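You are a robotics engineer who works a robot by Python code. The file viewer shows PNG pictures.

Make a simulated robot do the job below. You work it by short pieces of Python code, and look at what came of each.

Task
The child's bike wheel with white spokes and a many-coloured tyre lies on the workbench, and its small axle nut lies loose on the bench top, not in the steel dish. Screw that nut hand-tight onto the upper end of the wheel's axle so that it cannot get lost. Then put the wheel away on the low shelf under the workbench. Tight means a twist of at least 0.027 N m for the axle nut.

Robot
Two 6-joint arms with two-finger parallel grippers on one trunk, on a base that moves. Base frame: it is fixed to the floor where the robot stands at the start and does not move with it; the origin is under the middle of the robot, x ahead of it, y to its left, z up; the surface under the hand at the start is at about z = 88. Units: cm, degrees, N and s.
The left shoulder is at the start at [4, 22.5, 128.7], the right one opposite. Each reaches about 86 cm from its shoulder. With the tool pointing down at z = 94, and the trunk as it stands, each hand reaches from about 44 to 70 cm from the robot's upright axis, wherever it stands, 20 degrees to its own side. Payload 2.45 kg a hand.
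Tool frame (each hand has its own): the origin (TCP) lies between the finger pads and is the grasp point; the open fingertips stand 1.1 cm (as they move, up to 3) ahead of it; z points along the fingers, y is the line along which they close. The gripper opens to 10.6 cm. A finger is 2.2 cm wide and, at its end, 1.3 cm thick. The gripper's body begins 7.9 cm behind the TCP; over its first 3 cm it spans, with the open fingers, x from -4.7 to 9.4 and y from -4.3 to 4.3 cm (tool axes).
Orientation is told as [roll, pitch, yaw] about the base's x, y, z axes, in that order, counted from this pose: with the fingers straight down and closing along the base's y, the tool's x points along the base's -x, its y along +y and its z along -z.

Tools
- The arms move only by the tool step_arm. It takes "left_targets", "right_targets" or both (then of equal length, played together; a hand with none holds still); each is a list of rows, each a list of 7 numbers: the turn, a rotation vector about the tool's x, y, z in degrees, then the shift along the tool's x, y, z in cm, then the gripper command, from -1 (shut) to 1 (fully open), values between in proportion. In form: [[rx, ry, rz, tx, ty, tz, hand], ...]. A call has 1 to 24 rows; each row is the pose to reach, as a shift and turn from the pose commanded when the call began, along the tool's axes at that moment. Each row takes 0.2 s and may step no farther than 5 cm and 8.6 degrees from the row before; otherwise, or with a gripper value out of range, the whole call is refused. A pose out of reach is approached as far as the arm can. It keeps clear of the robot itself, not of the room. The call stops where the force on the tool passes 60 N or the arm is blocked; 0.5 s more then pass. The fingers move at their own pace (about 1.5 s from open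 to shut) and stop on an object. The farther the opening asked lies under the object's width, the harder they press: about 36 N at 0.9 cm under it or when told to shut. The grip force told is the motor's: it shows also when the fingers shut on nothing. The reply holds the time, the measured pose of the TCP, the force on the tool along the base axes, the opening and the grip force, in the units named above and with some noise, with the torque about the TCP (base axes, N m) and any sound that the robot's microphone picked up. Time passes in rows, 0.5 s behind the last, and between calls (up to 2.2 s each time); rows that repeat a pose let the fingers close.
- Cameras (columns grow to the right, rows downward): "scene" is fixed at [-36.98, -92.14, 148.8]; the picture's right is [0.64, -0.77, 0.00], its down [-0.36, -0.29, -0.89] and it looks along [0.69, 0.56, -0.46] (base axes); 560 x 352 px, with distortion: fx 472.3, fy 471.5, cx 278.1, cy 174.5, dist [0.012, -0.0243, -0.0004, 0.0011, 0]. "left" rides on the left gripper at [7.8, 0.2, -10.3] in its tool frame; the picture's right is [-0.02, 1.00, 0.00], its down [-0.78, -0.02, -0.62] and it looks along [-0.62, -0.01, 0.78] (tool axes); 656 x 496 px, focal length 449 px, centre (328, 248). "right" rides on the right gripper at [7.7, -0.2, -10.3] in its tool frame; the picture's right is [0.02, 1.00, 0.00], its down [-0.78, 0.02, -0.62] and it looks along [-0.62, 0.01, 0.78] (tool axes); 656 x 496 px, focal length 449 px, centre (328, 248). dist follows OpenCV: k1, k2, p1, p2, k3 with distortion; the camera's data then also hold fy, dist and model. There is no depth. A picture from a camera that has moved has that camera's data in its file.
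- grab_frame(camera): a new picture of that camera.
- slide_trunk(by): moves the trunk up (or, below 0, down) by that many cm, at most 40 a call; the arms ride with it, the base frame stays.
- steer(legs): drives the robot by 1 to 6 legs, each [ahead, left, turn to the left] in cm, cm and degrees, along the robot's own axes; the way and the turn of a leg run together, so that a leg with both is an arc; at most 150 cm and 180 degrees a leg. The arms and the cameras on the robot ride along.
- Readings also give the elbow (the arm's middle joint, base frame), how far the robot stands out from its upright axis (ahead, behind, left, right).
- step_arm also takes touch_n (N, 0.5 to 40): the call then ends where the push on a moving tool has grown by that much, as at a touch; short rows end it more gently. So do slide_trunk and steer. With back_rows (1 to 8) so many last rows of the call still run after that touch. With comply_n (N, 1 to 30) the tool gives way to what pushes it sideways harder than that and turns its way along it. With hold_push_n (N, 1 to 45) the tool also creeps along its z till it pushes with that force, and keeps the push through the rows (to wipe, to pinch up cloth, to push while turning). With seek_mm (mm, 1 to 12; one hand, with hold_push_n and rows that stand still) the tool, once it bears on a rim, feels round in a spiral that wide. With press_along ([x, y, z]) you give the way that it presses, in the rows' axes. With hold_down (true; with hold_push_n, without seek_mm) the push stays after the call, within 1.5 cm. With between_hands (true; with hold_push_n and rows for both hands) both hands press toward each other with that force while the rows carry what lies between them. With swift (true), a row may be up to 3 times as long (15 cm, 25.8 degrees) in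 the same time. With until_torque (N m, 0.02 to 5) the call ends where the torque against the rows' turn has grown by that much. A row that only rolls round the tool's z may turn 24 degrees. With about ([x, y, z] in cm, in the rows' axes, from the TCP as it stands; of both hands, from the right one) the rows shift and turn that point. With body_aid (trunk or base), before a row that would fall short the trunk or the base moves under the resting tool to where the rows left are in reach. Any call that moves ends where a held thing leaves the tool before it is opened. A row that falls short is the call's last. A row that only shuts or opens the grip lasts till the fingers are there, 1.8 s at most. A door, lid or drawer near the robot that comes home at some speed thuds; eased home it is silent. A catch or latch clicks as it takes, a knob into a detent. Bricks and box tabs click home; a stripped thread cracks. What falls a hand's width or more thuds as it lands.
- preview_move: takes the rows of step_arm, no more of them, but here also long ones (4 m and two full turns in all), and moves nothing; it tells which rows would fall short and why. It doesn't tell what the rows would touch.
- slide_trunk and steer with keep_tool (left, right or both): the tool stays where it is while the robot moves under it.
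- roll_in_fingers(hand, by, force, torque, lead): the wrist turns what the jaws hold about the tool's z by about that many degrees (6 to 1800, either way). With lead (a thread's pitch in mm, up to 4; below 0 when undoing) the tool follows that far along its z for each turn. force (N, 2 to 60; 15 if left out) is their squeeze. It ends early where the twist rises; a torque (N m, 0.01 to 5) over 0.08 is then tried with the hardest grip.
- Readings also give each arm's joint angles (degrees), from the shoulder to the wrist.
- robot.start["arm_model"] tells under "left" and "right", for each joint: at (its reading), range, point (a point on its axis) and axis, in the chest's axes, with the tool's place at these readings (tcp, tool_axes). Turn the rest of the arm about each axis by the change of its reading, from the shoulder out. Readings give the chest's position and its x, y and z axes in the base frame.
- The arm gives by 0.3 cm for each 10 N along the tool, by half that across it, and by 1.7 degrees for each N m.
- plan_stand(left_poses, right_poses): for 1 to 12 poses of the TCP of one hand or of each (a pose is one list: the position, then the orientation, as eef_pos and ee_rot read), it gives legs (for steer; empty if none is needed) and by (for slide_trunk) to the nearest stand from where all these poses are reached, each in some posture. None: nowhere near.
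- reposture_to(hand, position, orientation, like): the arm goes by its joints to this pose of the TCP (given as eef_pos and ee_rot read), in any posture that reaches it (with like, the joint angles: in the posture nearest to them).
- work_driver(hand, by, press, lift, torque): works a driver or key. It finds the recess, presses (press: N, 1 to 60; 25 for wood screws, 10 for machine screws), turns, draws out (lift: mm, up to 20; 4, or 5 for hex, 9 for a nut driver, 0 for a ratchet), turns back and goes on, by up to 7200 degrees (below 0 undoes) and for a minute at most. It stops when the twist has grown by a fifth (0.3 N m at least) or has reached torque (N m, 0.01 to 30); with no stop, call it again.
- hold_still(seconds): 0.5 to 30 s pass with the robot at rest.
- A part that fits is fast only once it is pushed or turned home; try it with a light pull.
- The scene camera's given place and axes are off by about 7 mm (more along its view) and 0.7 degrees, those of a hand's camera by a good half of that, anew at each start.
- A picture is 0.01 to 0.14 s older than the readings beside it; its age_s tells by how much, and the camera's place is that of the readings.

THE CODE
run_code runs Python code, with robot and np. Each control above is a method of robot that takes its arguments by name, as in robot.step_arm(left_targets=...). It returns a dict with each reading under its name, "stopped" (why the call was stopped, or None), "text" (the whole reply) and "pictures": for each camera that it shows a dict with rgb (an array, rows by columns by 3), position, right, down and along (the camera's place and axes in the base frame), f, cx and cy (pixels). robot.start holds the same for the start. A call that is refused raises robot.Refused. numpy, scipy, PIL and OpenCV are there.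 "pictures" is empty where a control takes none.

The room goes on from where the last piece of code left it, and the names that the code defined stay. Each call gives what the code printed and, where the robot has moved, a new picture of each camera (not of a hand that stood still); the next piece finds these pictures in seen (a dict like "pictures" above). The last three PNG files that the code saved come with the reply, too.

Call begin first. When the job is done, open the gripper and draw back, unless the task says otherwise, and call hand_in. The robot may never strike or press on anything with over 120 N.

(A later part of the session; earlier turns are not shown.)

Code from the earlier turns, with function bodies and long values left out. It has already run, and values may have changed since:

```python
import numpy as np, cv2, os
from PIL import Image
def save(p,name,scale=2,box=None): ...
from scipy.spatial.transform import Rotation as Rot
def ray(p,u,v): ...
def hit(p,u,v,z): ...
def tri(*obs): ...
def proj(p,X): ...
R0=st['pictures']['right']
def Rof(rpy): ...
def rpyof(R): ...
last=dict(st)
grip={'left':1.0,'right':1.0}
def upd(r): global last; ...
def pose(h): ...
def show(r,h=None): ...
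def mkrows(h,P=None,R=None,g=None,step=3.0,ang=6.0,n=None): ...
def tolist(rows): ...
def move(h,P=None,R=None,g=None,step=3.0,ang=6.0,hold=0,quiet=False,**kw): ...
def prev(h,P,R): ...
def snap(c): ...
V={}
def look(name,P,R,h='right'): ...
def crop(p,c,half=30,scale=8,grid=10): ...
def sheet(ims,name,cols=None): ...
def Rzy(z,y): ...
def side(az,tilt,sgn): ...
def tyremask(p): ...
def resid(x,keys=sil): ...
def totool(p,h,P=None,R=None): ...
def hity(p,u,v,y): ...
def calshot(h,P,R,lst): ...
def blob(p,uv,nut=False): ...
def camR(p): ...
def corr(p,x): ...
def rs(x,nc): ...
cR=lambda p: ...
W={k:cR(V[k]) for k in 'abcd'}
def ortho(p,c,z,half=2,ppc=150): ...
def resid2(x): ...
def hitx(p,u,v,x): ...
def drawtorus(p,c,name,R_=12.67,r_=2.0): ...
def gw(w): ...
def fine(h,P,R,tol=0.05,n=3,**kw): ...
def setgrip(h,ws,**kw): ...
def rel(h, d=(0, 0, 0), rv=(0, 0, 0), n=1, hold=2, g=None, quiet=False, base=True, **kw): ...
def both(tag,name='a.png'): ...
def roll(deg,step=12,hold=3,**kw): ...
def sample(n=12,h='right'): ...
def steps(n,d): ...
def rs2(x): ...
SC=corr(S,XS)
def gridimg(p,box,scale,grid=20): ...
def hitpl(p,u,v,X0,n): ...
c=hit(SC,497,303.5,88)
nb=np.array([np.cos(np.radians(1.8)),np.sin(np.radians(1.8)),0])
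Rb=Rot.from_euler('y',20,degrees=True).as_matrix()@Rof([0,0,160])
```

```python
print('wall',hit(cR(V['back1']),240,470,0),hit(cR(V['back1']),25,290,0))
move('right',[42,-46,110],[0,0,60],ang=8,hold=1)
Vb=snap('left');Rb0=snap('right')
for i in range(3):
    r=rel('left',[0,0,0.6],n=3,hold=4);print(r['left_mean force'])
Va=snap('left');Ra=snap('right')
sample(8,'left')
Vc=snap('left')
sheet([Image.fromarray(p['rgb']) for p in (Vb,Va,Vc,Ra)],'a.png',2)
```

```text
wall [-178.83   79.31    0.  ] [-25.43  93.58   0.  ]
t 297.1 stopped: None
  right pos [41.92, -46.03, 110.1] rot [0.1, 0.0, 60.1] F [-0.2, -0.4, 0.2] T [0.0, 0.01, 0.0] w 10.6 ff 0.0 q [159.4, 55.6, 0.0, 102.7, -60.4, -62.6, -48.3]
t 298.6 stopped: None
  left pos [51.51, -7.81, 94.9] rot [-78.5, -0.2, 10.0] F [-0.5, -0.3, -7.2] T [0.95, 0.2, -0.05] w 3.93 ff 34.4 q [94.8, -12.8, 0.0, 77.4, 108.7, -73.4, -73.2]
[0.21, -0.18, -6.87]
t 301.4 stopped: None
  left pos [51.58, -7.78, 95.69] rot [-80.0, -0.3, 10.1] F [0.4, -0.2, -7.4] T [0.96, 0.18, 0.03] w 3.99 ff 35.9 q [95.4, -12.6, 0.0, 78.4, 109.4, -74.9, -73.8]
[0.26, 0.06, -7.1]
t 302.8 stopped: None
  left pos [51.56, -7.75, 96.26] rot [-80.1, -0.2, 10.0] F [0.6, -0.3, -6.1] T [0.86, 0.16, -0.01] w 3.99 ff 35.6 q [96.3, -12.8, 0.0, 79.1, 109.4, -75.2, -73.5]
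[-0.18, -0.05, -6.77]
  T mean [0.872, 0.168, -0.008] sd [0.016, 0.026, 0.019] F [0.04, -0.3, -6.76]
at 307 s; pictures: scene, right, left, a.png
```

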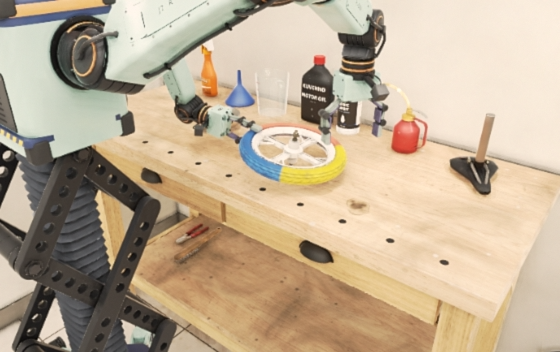

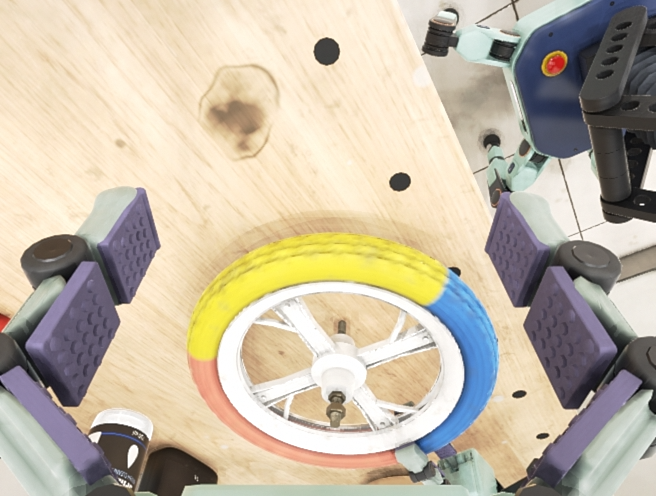

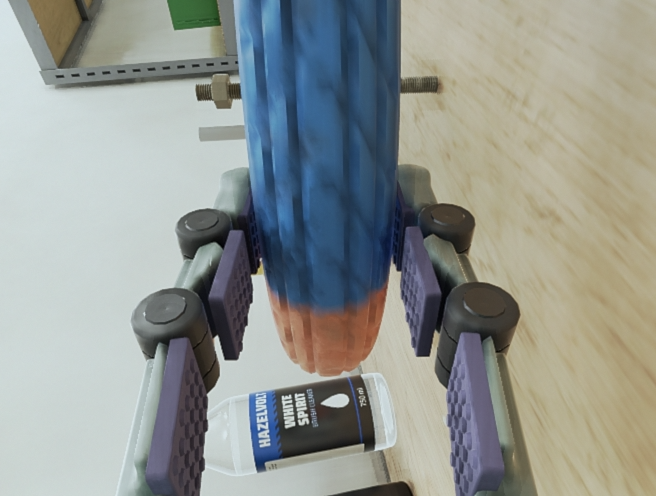

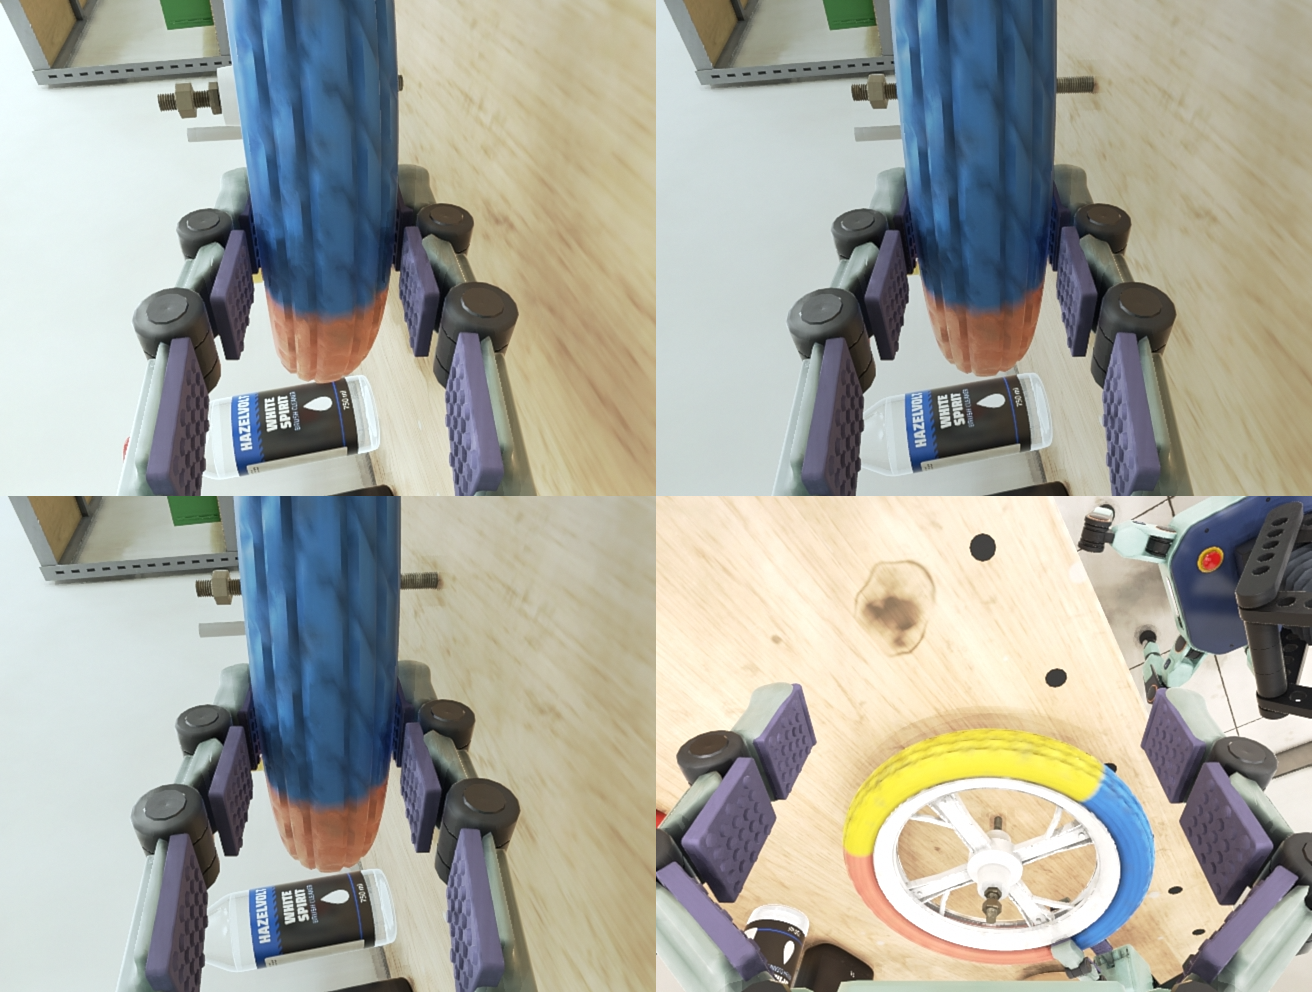

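```python
move('right',[42,-50,112],[0,0,60],hold=1)
def about(P,R,piv,axis,deg):
    Q=Rot.from_rotvec(np.radians(deg)*np.array(axis)/np.linalg.norm(axis)).as_matrix()
    return piv+Q@(P-piv),Q@R
def pathrows(h,poses):
    p0,R0_=pose(h)
    return tolist([[*Rot.from_matrix(R0_.T@R).as_rotvec(degrees=True),*(R0_.T@(P-p0)),grip[h]] for P,R in poses])
P,R=pose('left')
ctr=P+R@[0,0,13.47];tip=ctr+R@[0,6.3,0];print(ctr,tip)
ax=np.cross([0,0,1],R[:,2]);ax/=np.linalg.norm(ax)
poses=[about(P,R,tip,ax,a) for a in (2,4,6,8,9)]
P1,R1=poses[-1];far=P1+R1@[0,0,26.1];print(P1,R1[:,2],far)
poses+=[about(P1,R1,far,ax,a) for a in np.arange(2,21,2)]
print(poses[-1][0],poses[-1][1][:,2])
print(robot.preview_move(left_targets=pathrows('left',poses))['text'])
print(grip)
```

```text
t 308.0 stopped: None
  right pos [41.86, -49.93, 111.68] rot [0.1, -0.1, 59.7] F [-0.2, 1.0, 0.8] T [-0.01, 0.01, -0.02] w 10.6 ff 0.0 q [162.5, 60.0, 0.0, 96.9, -62.1, -69.1, -53.4]
[ 53.9  -20.78  93.91] [ 53.73 -19.7   87.71]
[51.83 -9.18 98.05] [ 0.17 -0.93 -0.33] [ 56.17 -33.48  89.55]
[ 52.6  -13.51 105.98] [ 0.14 -0.77 -0.63]
left hand would fall short: row 8, 9, 10, 11, 12, 13, 14, 15 (row 8: the arm would meet the robot's body; short by 0.5 cm and 1.0 degrees; no clear posture reaches the last pose from here; it does with the base -7.1 cm ahead and -7.1 to the left; it does with the tool turned by [-23.0, 9.0, -17.0] degrees about the base axes; with body_aid the robot looks for a place from which the rows are in reach)
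{'left': -1.0, 'right': 1.0}
at 308 s; pictures: scene, right
```

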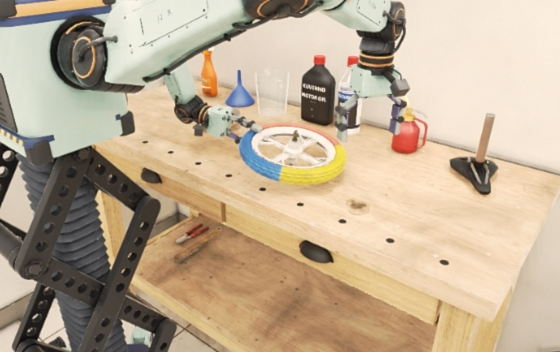

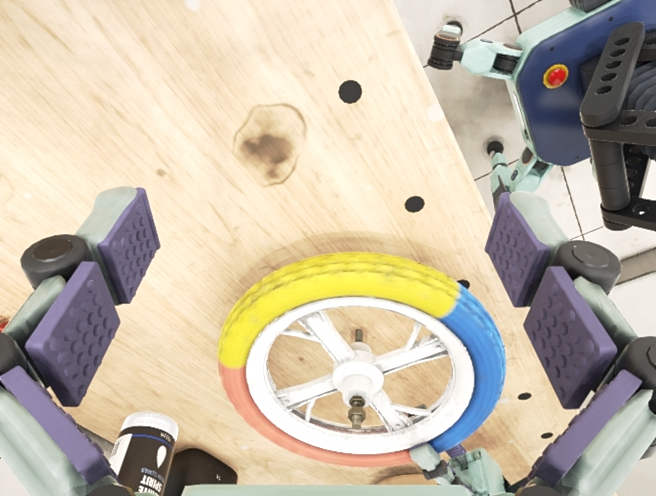

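```python
def Rtool(az,tilt):  # az: heading of the fingers, tilt: down from level; tool y points down
    a=np.radians(az);t=np.radians(tilt)
    return Rzy([np.cos(a)*np.cos(t),np.sin(a)*np.cos(t),-np.sin(t)],[0,0,-1])
print(Rtool(-80,10)-R)
poses=[about(P,R,tip+[0,0,0],ax,a) for a in (2,4,6,8,9)]
poses=[(p+[0,0.2*(i+1),0.12*(i+1)],r_) for i,(p,r_) in enumerate(poses)]
print(poses[-1][0])
for s in np.linspace(0,1,16)[1:]:
    th=19+31*s
    poses.append((np.array([51.8,-8.2+12*s,90.2+1.6*min(1,2*s)+26.1*np.sin(np.radians(th))]),Rtool(-80+8*s,th)))
print(poses[-1][0])
print(robot.preview_move(left_targets=pathrows('left',poses))['text'])
```

```text
[[-0. -0. -0.]
 [ 0. -0. -0.]
 [ 0. -0. -0.]]
[51.83 -8.18 98.65]
[ 51.8    3.8  111.79]
every row is in reach
at 308 s; pictures: scene
```

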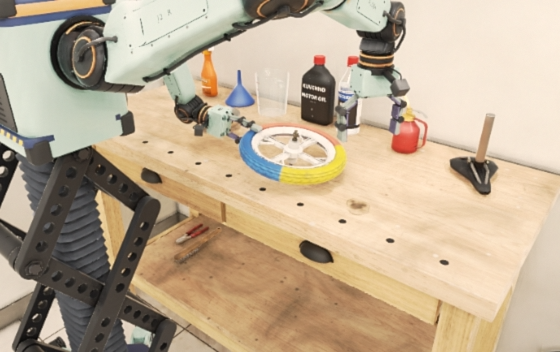

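```python
def runpath(h,poses,hold=2,sub=1,**kw):
    rows=np.array(pathrows(h,poses))
    if sub>1:
        z=np.zeros(7);z[6]=grip[h];rr=np.vstack([z,rows]);t=np.arange(1,len(rows)*sub+1)/sub
        rows=np.column_stack([np.interp(t,np.arange(len(rr)),rr[:,j]) for j in range(7)])
    rows=tolist(rows);rows+=[rows[-1]]*hold
    r=upd(robot.step_arm(**{h+'_targets':rows},**kw));show(r,h);print('  meanF',r.get(h+'_mean force'));return r
r=runpath('left',poses[:10],sub=2)
A=snap('left');B=snap('right')
if not r['stopped']: r=runpath('left',poses[10:],sub=2)
sheet([Image.fromarray(p['rgb']) for p in (A,B,snap('left'),snap('right'))],'a.png',2)
```

```text
t 312.5 stopped: None
  left pos [51.81, -4.14, 104.07] rot [-60.6, -0.3, 12.6] F [0.1, -0.3, -6.6] T [0.59, 0.16, 0.01] w 3.99 ff 36.1 q [121.3, -15.4, 0.0, 98.1, 104.0, -60.5, -63.1]
  meanF [-0.3, -0.56, -6.79]
t 317.0 stopped: None
  left pos [51.67, 3.64, 111.9] rot [-40.3, 0.4, 18.0] F [0.0, -0.6, -7.1] T [0.59, 0.22, 0.02] w 3.99 ff 35.2 q [141.5, -11.4, 0.0, 105.0, 76.4, -45.9, -34.9]
  meanF [-0.19, 0.02, -7.57]
at 317 s; pictures: scene, left, a.png
```

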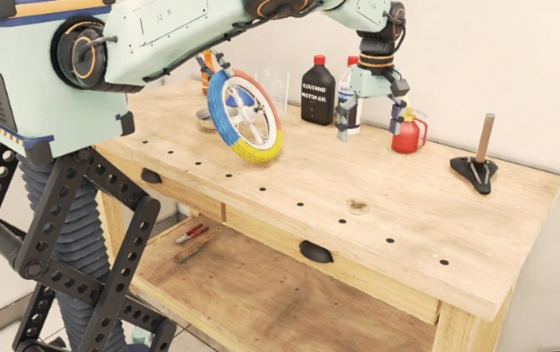

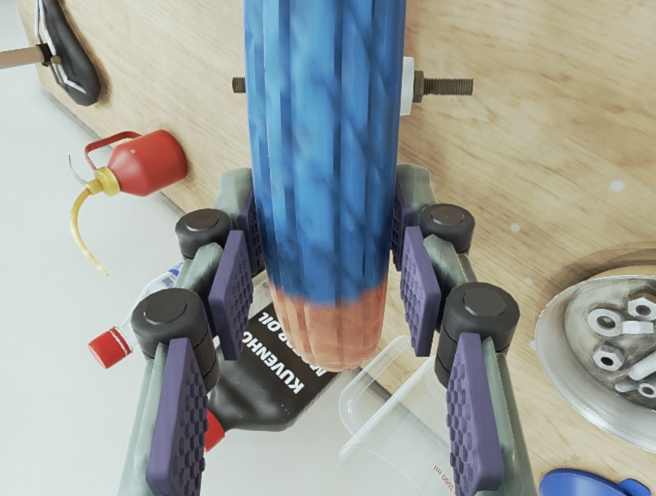

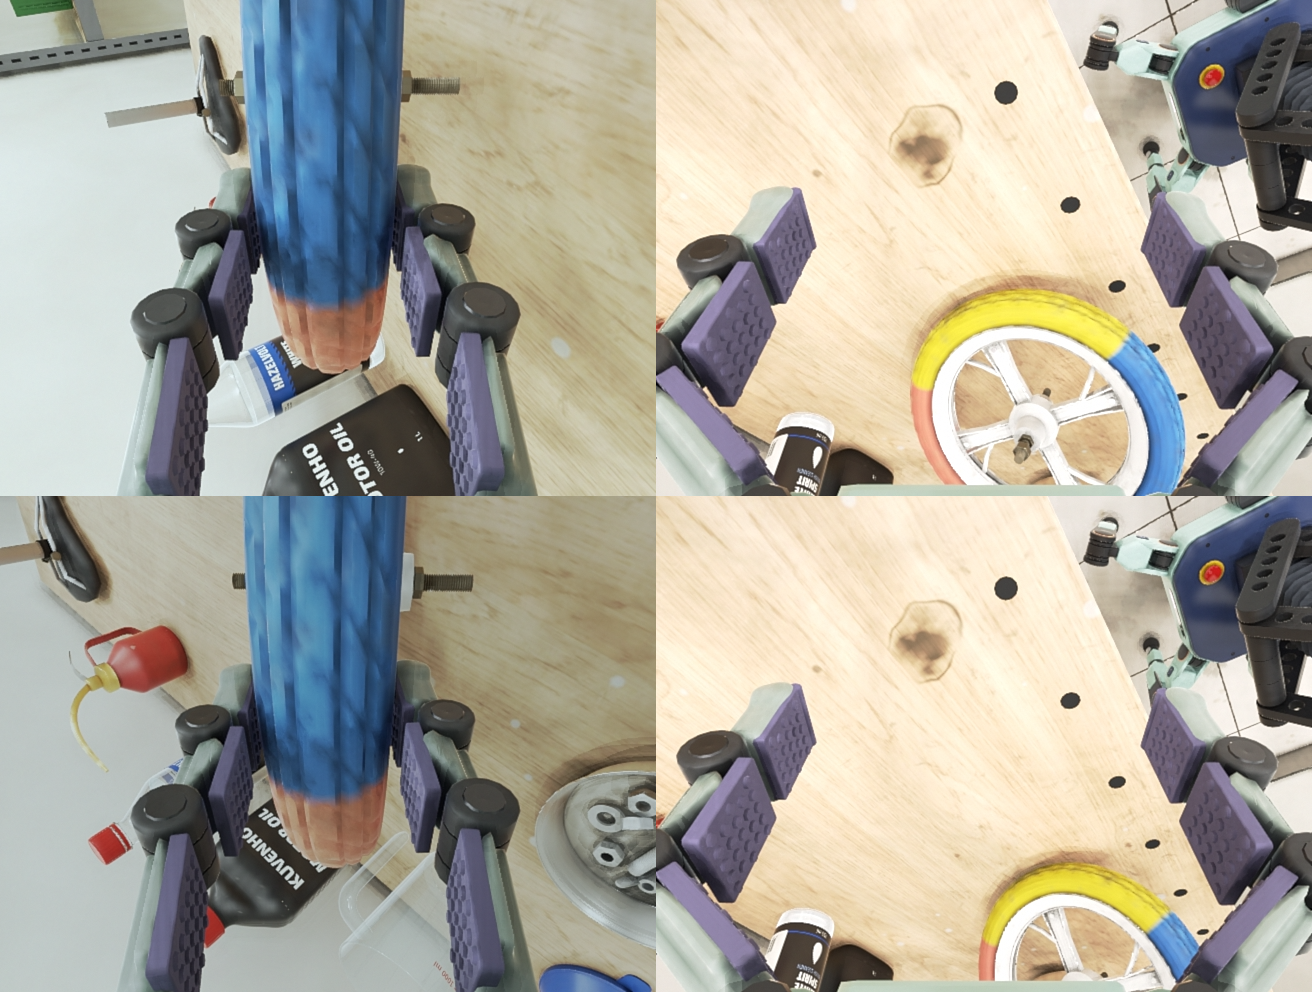

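```python
r=rel('left',[0,0,1.5],n=5,hold=3);print(r['left_mean force'])
A=snap('left')
sample(10,'left')
B=snap('left')
def shift(A,B,box):
    a=np.asarray(A['rgb']).astype(np.float32).mean(2)[box[1]:box[3],box[0]:box[2]];b=np.asarray(B['rgb']).astype(np.float32).mean(2)[box[1]:box[3],box[0]:box[2]]
    return np.round(cv2.phaseCorrelate(a,b,cv2.createHanningWindow(a.shape[::-1],cv2.CV_32F))[0],2)
print(shift(A,B,(400,55,490,120)),shift(A,B,(270,200,390,340)))
move('right',[46,-26,112],[0,0,70],hold=2)
V['r30']=snap('right')
sheet([Image.fromarray(p['rgb']) for p in (A,B)],'a.png',2)
prev('right',[42,-20,112],Rot.from_euler('x',35,degrees=True).as_matrix()@Rof([0,0,70]))
```

```text
t 318.8 stopped: None
  left pos [51.96, 3.78, 113.23] rot [-40.4, 0.3, 18.1] F [1.0, -0.6, -7.7] T [0.36, 0.13, 0.0] w 3.97 ff 34.5 q [143.4, -11.1, 0.0, 104.7, 74.3, -46.8, -32.3]
[-0.44, -0.7, -7.54]
  T mean [0.303, 0.149, -0.013] sd [0.017, 0.031, 0.026] F [0.08, -0.35, -6.92]
[-0.02  0.08] [-0.04 -0.14]
t 326.5 stopped: None
  right pos [46.18, -25.78, 112.28] rot [0.0, 0.0, 69.8] F [0.4, 0.0, 0.7] T [-0.01, 0.01, 0.01] w 10.6 ff 0.0 q [150.2, 7.4, 0.0, 107.7, -9.5, -42.7, -66.4]
every row is in reach
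at 327 s; pictures: scene, right, left, a.png
```

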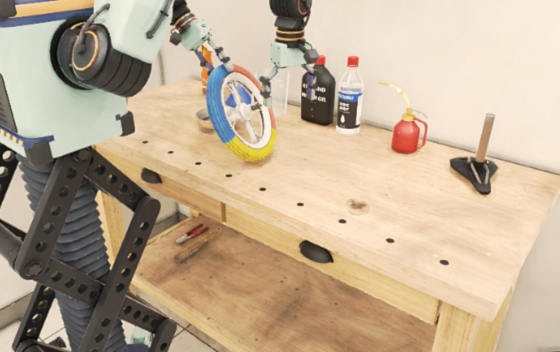

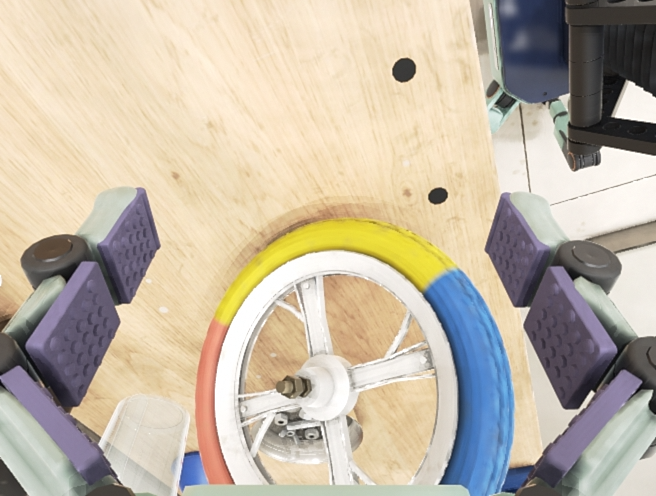

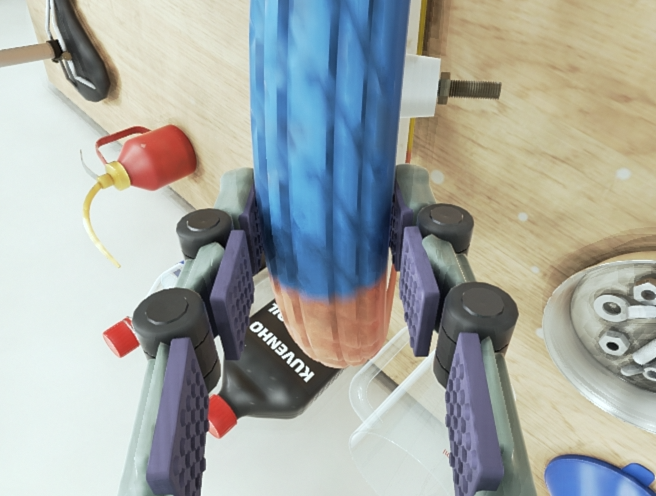

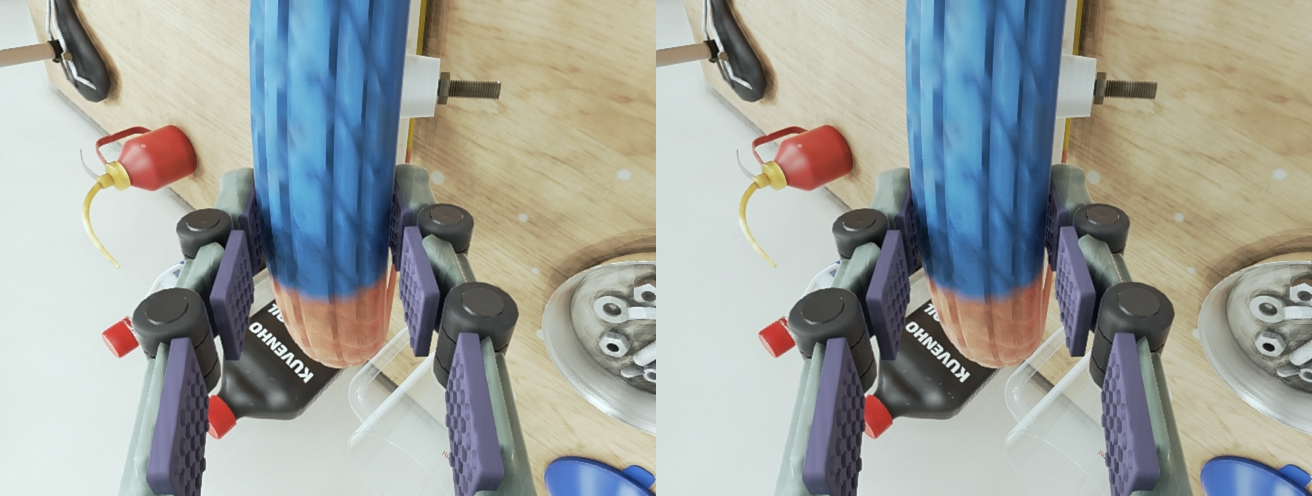

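```python
move('right',[42,-24,113],Rot.from_euler('x',30,degrees=True).as_matrix()@Rof([0,0,70]),hold=2)
V['r31']=snap('right');save(V['r31'],'a.png',2);save(V['r30'],'b.png',2)
save(snap('scene'),'c.png',7,(170,10,330,180))
show(last,'left')
```

```text
t 328.6 stopped: None
  right pos [41.82, -24.16, 112.98] rot [10.7, -28.0, 67.6] F [0.1, -0.4, 0.3] T [0.01, -0.02, -0.03] w 10.6 ff 0.0 q [155.3, 33.9, 0.0, 114.2, -1.9, -44.4, -82.5]
t 328.6 stopped: None
  left pos [51.88, 3.83, 113.38] rot [-40.5, 0.2, 17.9] F [0.6, 0.6, -5.6] T [0.35, 0.13, 0.01] w 3.97 ff 34.3 q [143.4, -11.1, 0.0, 104.8, 74.4, -46.8, -32.4]
at 329 s; pictures: scene, right, a.png, b.png, c.png
```

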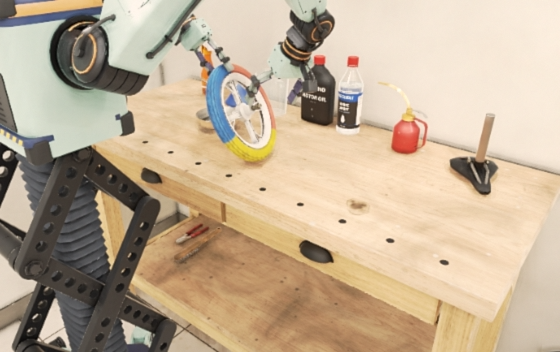

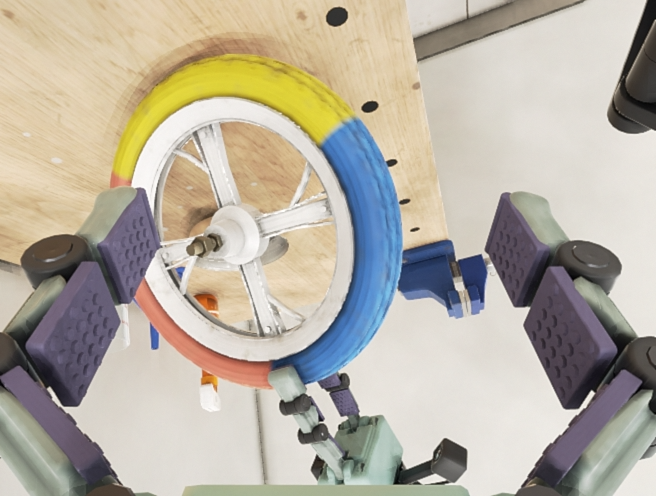

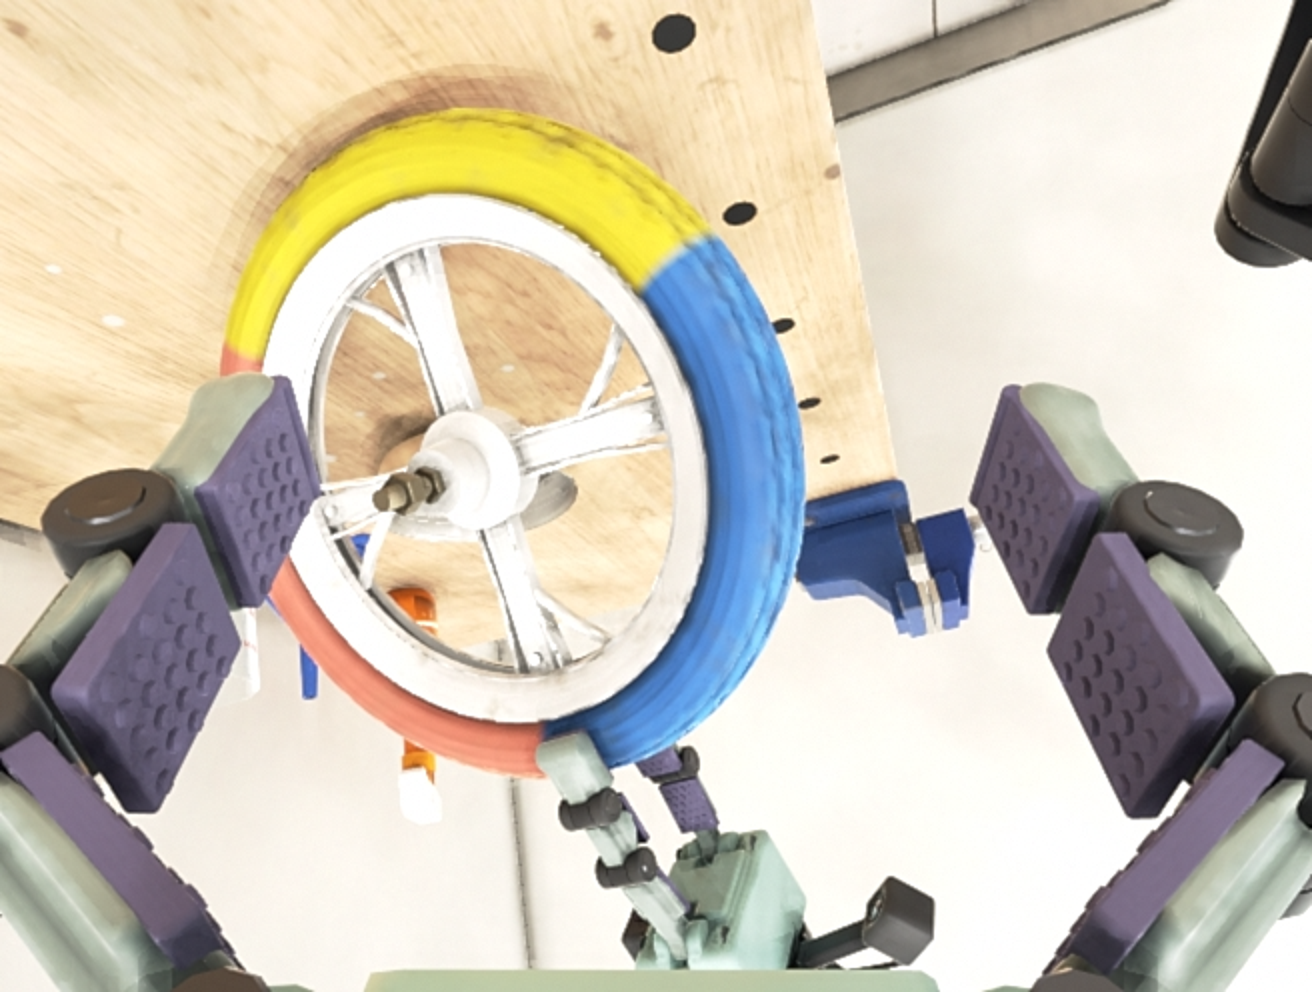

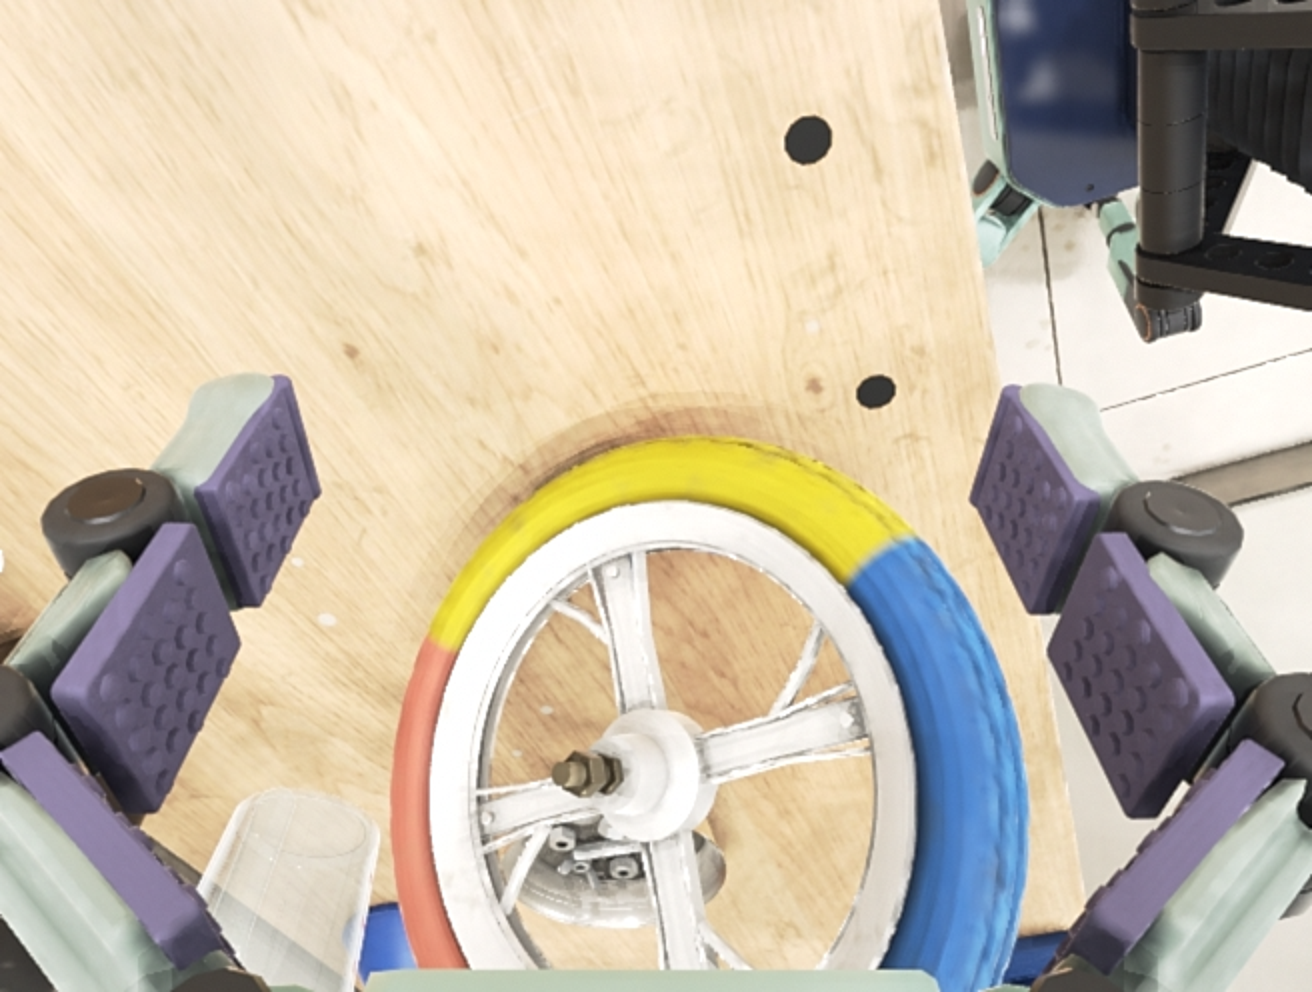

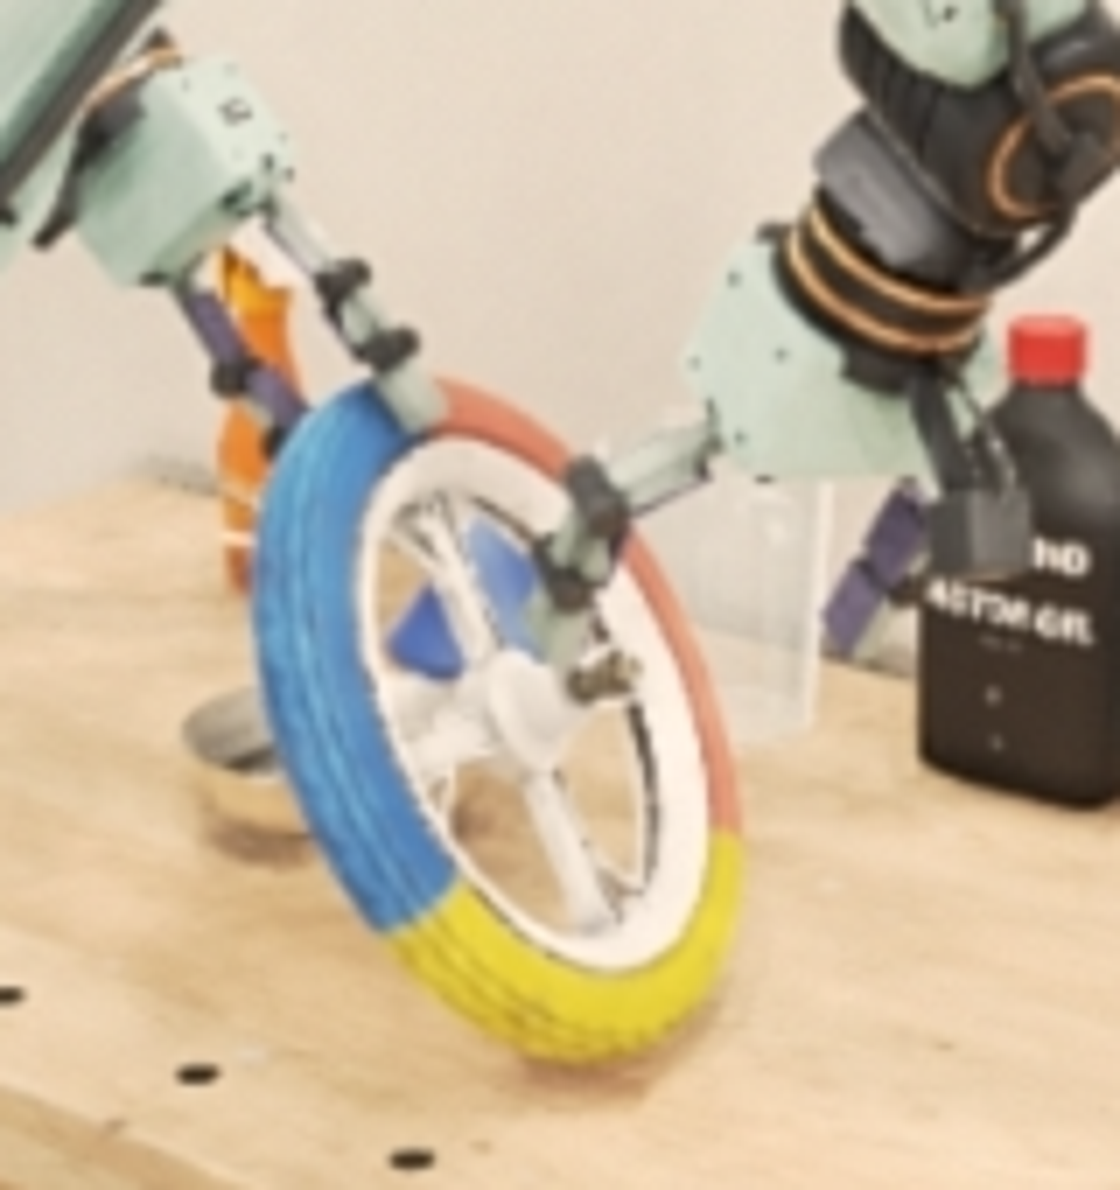

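```python
for k in('r30','r31'): W[k]=cR(V[k])
A=snap('left');V['l30']=A
sheet([crop(V['r30'],(300,388),35,8),crop(V['r31'],(210,245),35,8),crop(V['r31'],(295,385),45,6)],'a.png')
# wheel-frame model from first views (x,y,z about centre)
top=tri((W['r30'],282.5,387),(W['r31'],191,250))
r1=tri((W['r30'],305.5,285.5),(W['r31'],205,132));r2=tri((W['r30'],423.5,360),(W['r31'],323,208));r3=tri((W['r30'],243.5,409),(W['r31'],165,254))
print(top,r1,r2,r3)
c=(r2[0]+r3[0])/2;n=np.cross(r2[0]-r3[0],r1[0]-c);n/=np.linalg.norm(n);n*=np.sign(n@(top[0]-c));print(c,n,(top[0]-c)/np.linalg.norm(top[0]-c),np.linalg.norm(top[0]-c))
n=(n+(top[0]-c)/np.linalg.norm(top[0]-c));n/=np.linalg.norm(n)
cw=top[0]-6.33*n;th=np.degrees(np.arccos(n[2]));print('centre',cw,'tilt',th,'low z',cw[2]-12.67*np.sin(np.radians(th))-2)
P,R=pose('left');print('centre in tool',R.T@(cw-P),'axis',R.T@n)
print(proj(A,cw-6.33*n))
```

```text
(array([ 55.53,  -8.09, 103.93]), [0.01, 0.01]) (array([54.74, -6.3 , 91.83]), [0.11, 0.11]) (array([ 45.48,  -5.01, 101.88]), [0.01, 0.01]) (array([63.27,  0.12, 99.3 ]), [0.0, 0.0])
[ 54.37  -2.45 100.59] [ 0.31 -0.87  0.39] [ 0.17 -0.85  0.5 ] 6.652920735263484
centre [ 54.    -2.64 101.08] tilt 63.28894490150255 low z 87.76652157231365
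centre in tool [-0.07  2.81 13.77] axis [ 0.04 -0.97  0.24]
[506.05  89.68]
at 329 s; pictures: a.png
```

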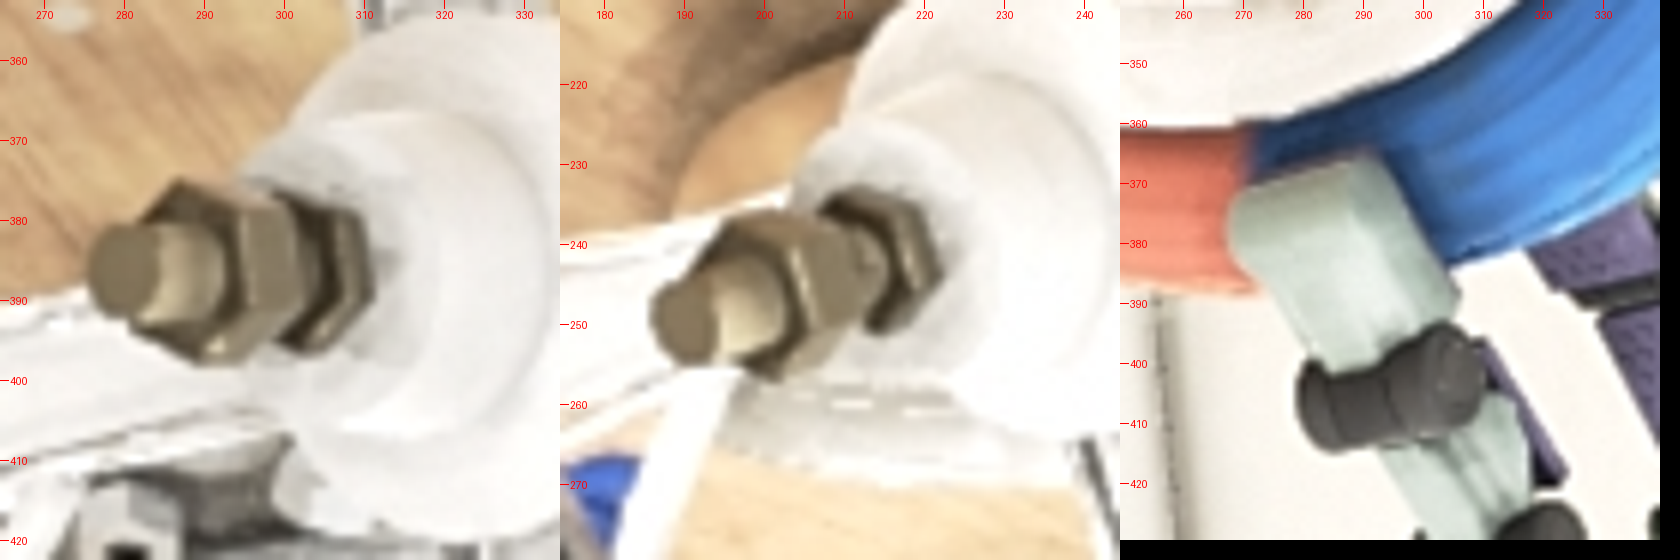

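```python
P,R=pose('left')
Tn=P+R@[0,0,1.45]
ax=np.cross([0,0,1],R[:,2]);ax/=np.linalg.norm(ax)
poses=[about(P,R,Tn,ax,a) for a in np.linspace(0,12,7)[1:]]
poses=[(p-[0,0,0.03*(i+1)],r_) for i,(p,r_) in enumerate(poses)]
P1,R1=poses[-1]
poses2=[(P1+R1[:,2]*s,R1) for s in (1,2,3,4)]
print(robot.preview_move(left_targets=pathrows('left',poses+poses2))['text'])
r=runpath('left',poses,sub=2,hold=3)
sheet([Image.fromarray(p['rgb']) for p in (snap('left'),snap('right'))],'a.png',2)
```

```text
left hand would fall short: row 5, 6, 7, 8, 9, 10 (row 5: the arm would meet the robot's body; short by 0.2 cm and 4.0 degrees; the last pose is in reach with the trunk moved by -25.0 cm; with body_aid the robot looks for a place from which the rows are in reach)
t 330.5 stopped: None
  left pos [51.94, 3.77, 113.6] rot [-36.8, 0.1, 18.3] F [1.5, -3.0, -1.0] T [-0.96, -0.23, 0.0] w 3.97 ff 35.5 q [144.3, -13.1, 0.0, 103.2, 70.0, -46.1, -26.4]
  meanF None
at 330 s; pictures: scene, left, a.png
```

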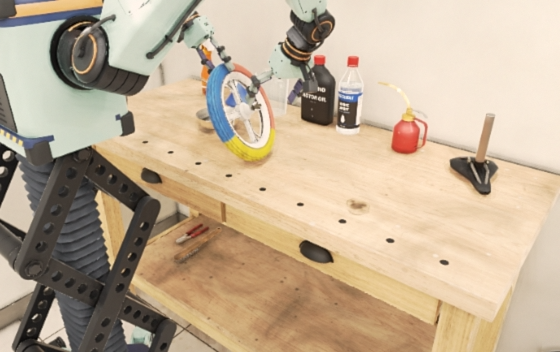

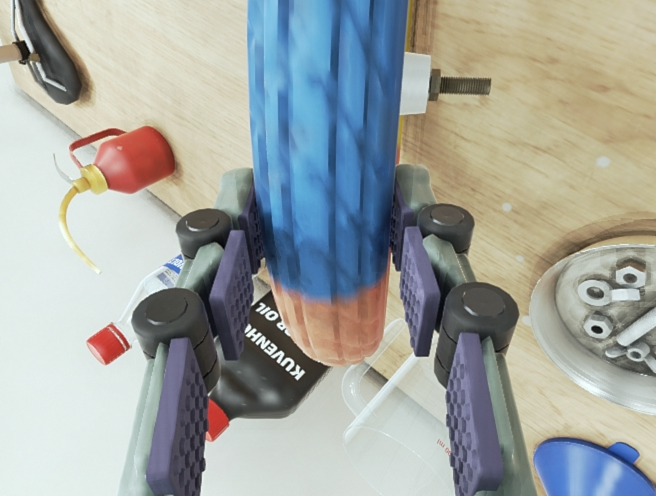

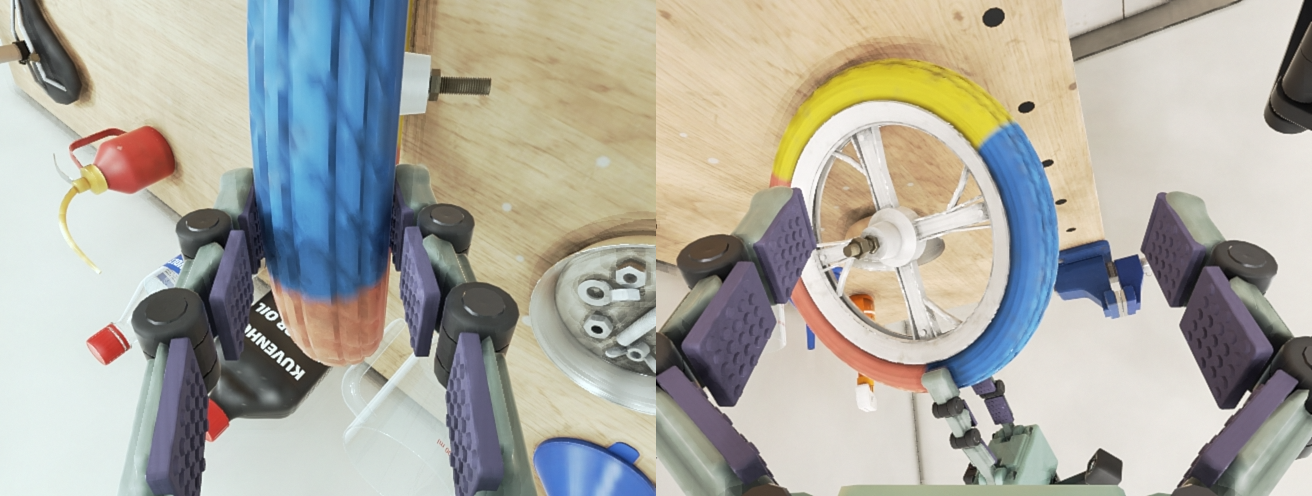

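```python
P,R=pose('left');Tn=P+R@[0,0,1.45]
hd=R[:,2].copy();hd[2]=0;hd/=np.linalg.norm(hd);az=np.degrees(np.arctan2(hd[1],hd[0]))
def wdir(th): return hd*np.cos(np.radians(th))-np.array([0,0,np.sin(np.radians(th))])
Fp=Tn+25.3*wdir(64.5);print(Fp,az)
poses=[]
for s in np.linspace(0,1,9)[1:]:
    Rt=Rtool(az,53.2-3.2*s);poses.append((Fp-25.3*wdir(64.5-14.5*s)-Rt[:,2]*1.45,Rt))
P1,R1=poses[-1]
poses2=[(P1+R1[:,2]*s,R1) for s in (1,2,3,4)]
t=robot.preview_move(left_targets=pathrows('left',poses+poses2))['text'];print(t)
if t.startswith('every'):
    r=runpath('left',poses[:4],sub=2,hold=3)
    if not r['stopped'] and abs(r['left_wrist_force'][2])<15: r=runpath('left',poses[4:],sub=2,hold=3)
    sheet([Image.fromarray(p['rgb']) for p in (snap('left'),snap('right'))],'a.png',2)
```

```text
[55.61 -7.4  89.6 ] -71.83367244856647
every row is in reach
t 332.7 stopped: None
  left pos [50.99, 6.45, 111.97] rot [-37.9, 0.3, 17.9] F [0.8, -1.7, -0.4] T [-0.91, -0.2, 0.05] w 4.02 ff 35.9 q [142.8, -7.3, 0.0, 106.4, 69.1, -43.8, -32.6]
  meanF [0.71, -0.97, -0.08]
t 335.0 stopped: None
  left pos [50.25, 9.08, 110.27] rot [-39.8, 0.2, 18.3] F [1.2, -1.0, -0.8] T [-0.82, -0.19, 0.01] w 4.02 ff 35.8 q [141.0, -0.7, 0.0, 109.4, 69.9, -40.8, -40.0]
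  meanF [0.43, -1.3, -0.89]
at 335 s; pictures: scene, left, a.png
```

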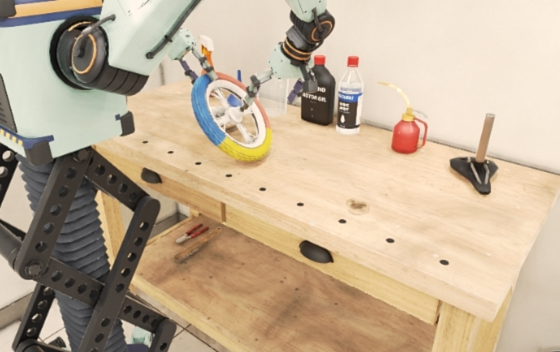

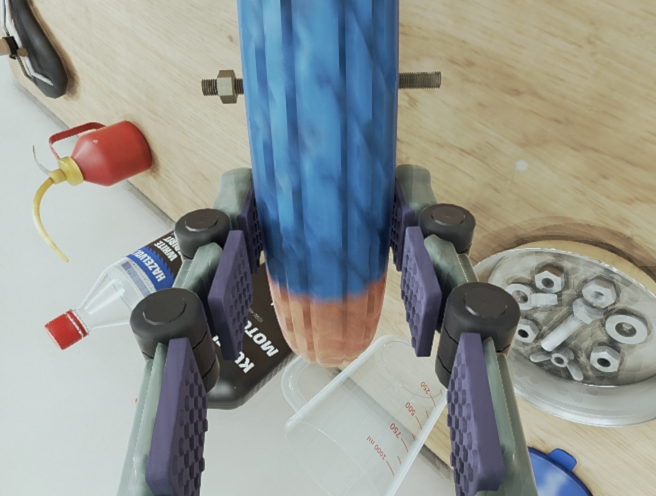

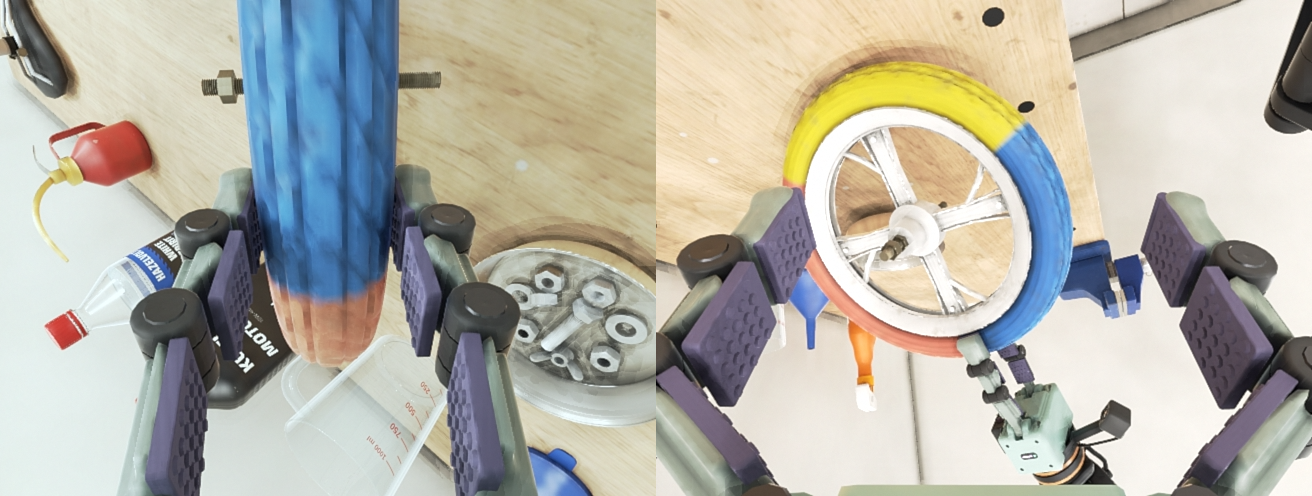

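```python
g=gw(4.2)
rows=[[0,0,0,0,0,0,g]]*3+[[0,0,0,0,0,s,g] for s in np.linspace(0,3.4,11)[1:]]+[[0,0,0,0,0,3.4,g]]*2
r=upd(robot.step_arm(left_targets=tolist(rows),touch_n=12));show(r,'left')
A=r['pictures'].get('left')
r=setgrip('left',[3.8,3.4,3.0,2.0,0,0])
sheet([Image.fromarray(p['rgb']) for p in (snap('left'),snap('right'))],'a.png',2)
```

```text
t 338.6 stopped: stopped in row 11 (left hand): the force on the tool changed by as much as was asked; the commanded pose now lies on the row's line, as far along as the tool got
  left pos [50.6, 7.92, 108.45] rot [-38.1, -0.2, 18.0] F [-0.6, 1.4, -3.5] T [-0.05, 0.01, 0.01] w 4.16 ff 1.4 q [138.7, -4.1, 0.0, 107.9, 72.4, -40.3, -40.6]
t 340.7 stopped: None
  left pos [50.48, 8.07, 108.73] rot [-37.8, -0.3, 18.2] F [-0.3, 2.7, -0.4] T [0.04, 0.0, -0.02] w 3.75 ff 34.8 q [139.0, -4.3, 0.0, 107.9, 72.1, -40.2, -40.1]
at 341 s; pictures: scene, left, a.png
```

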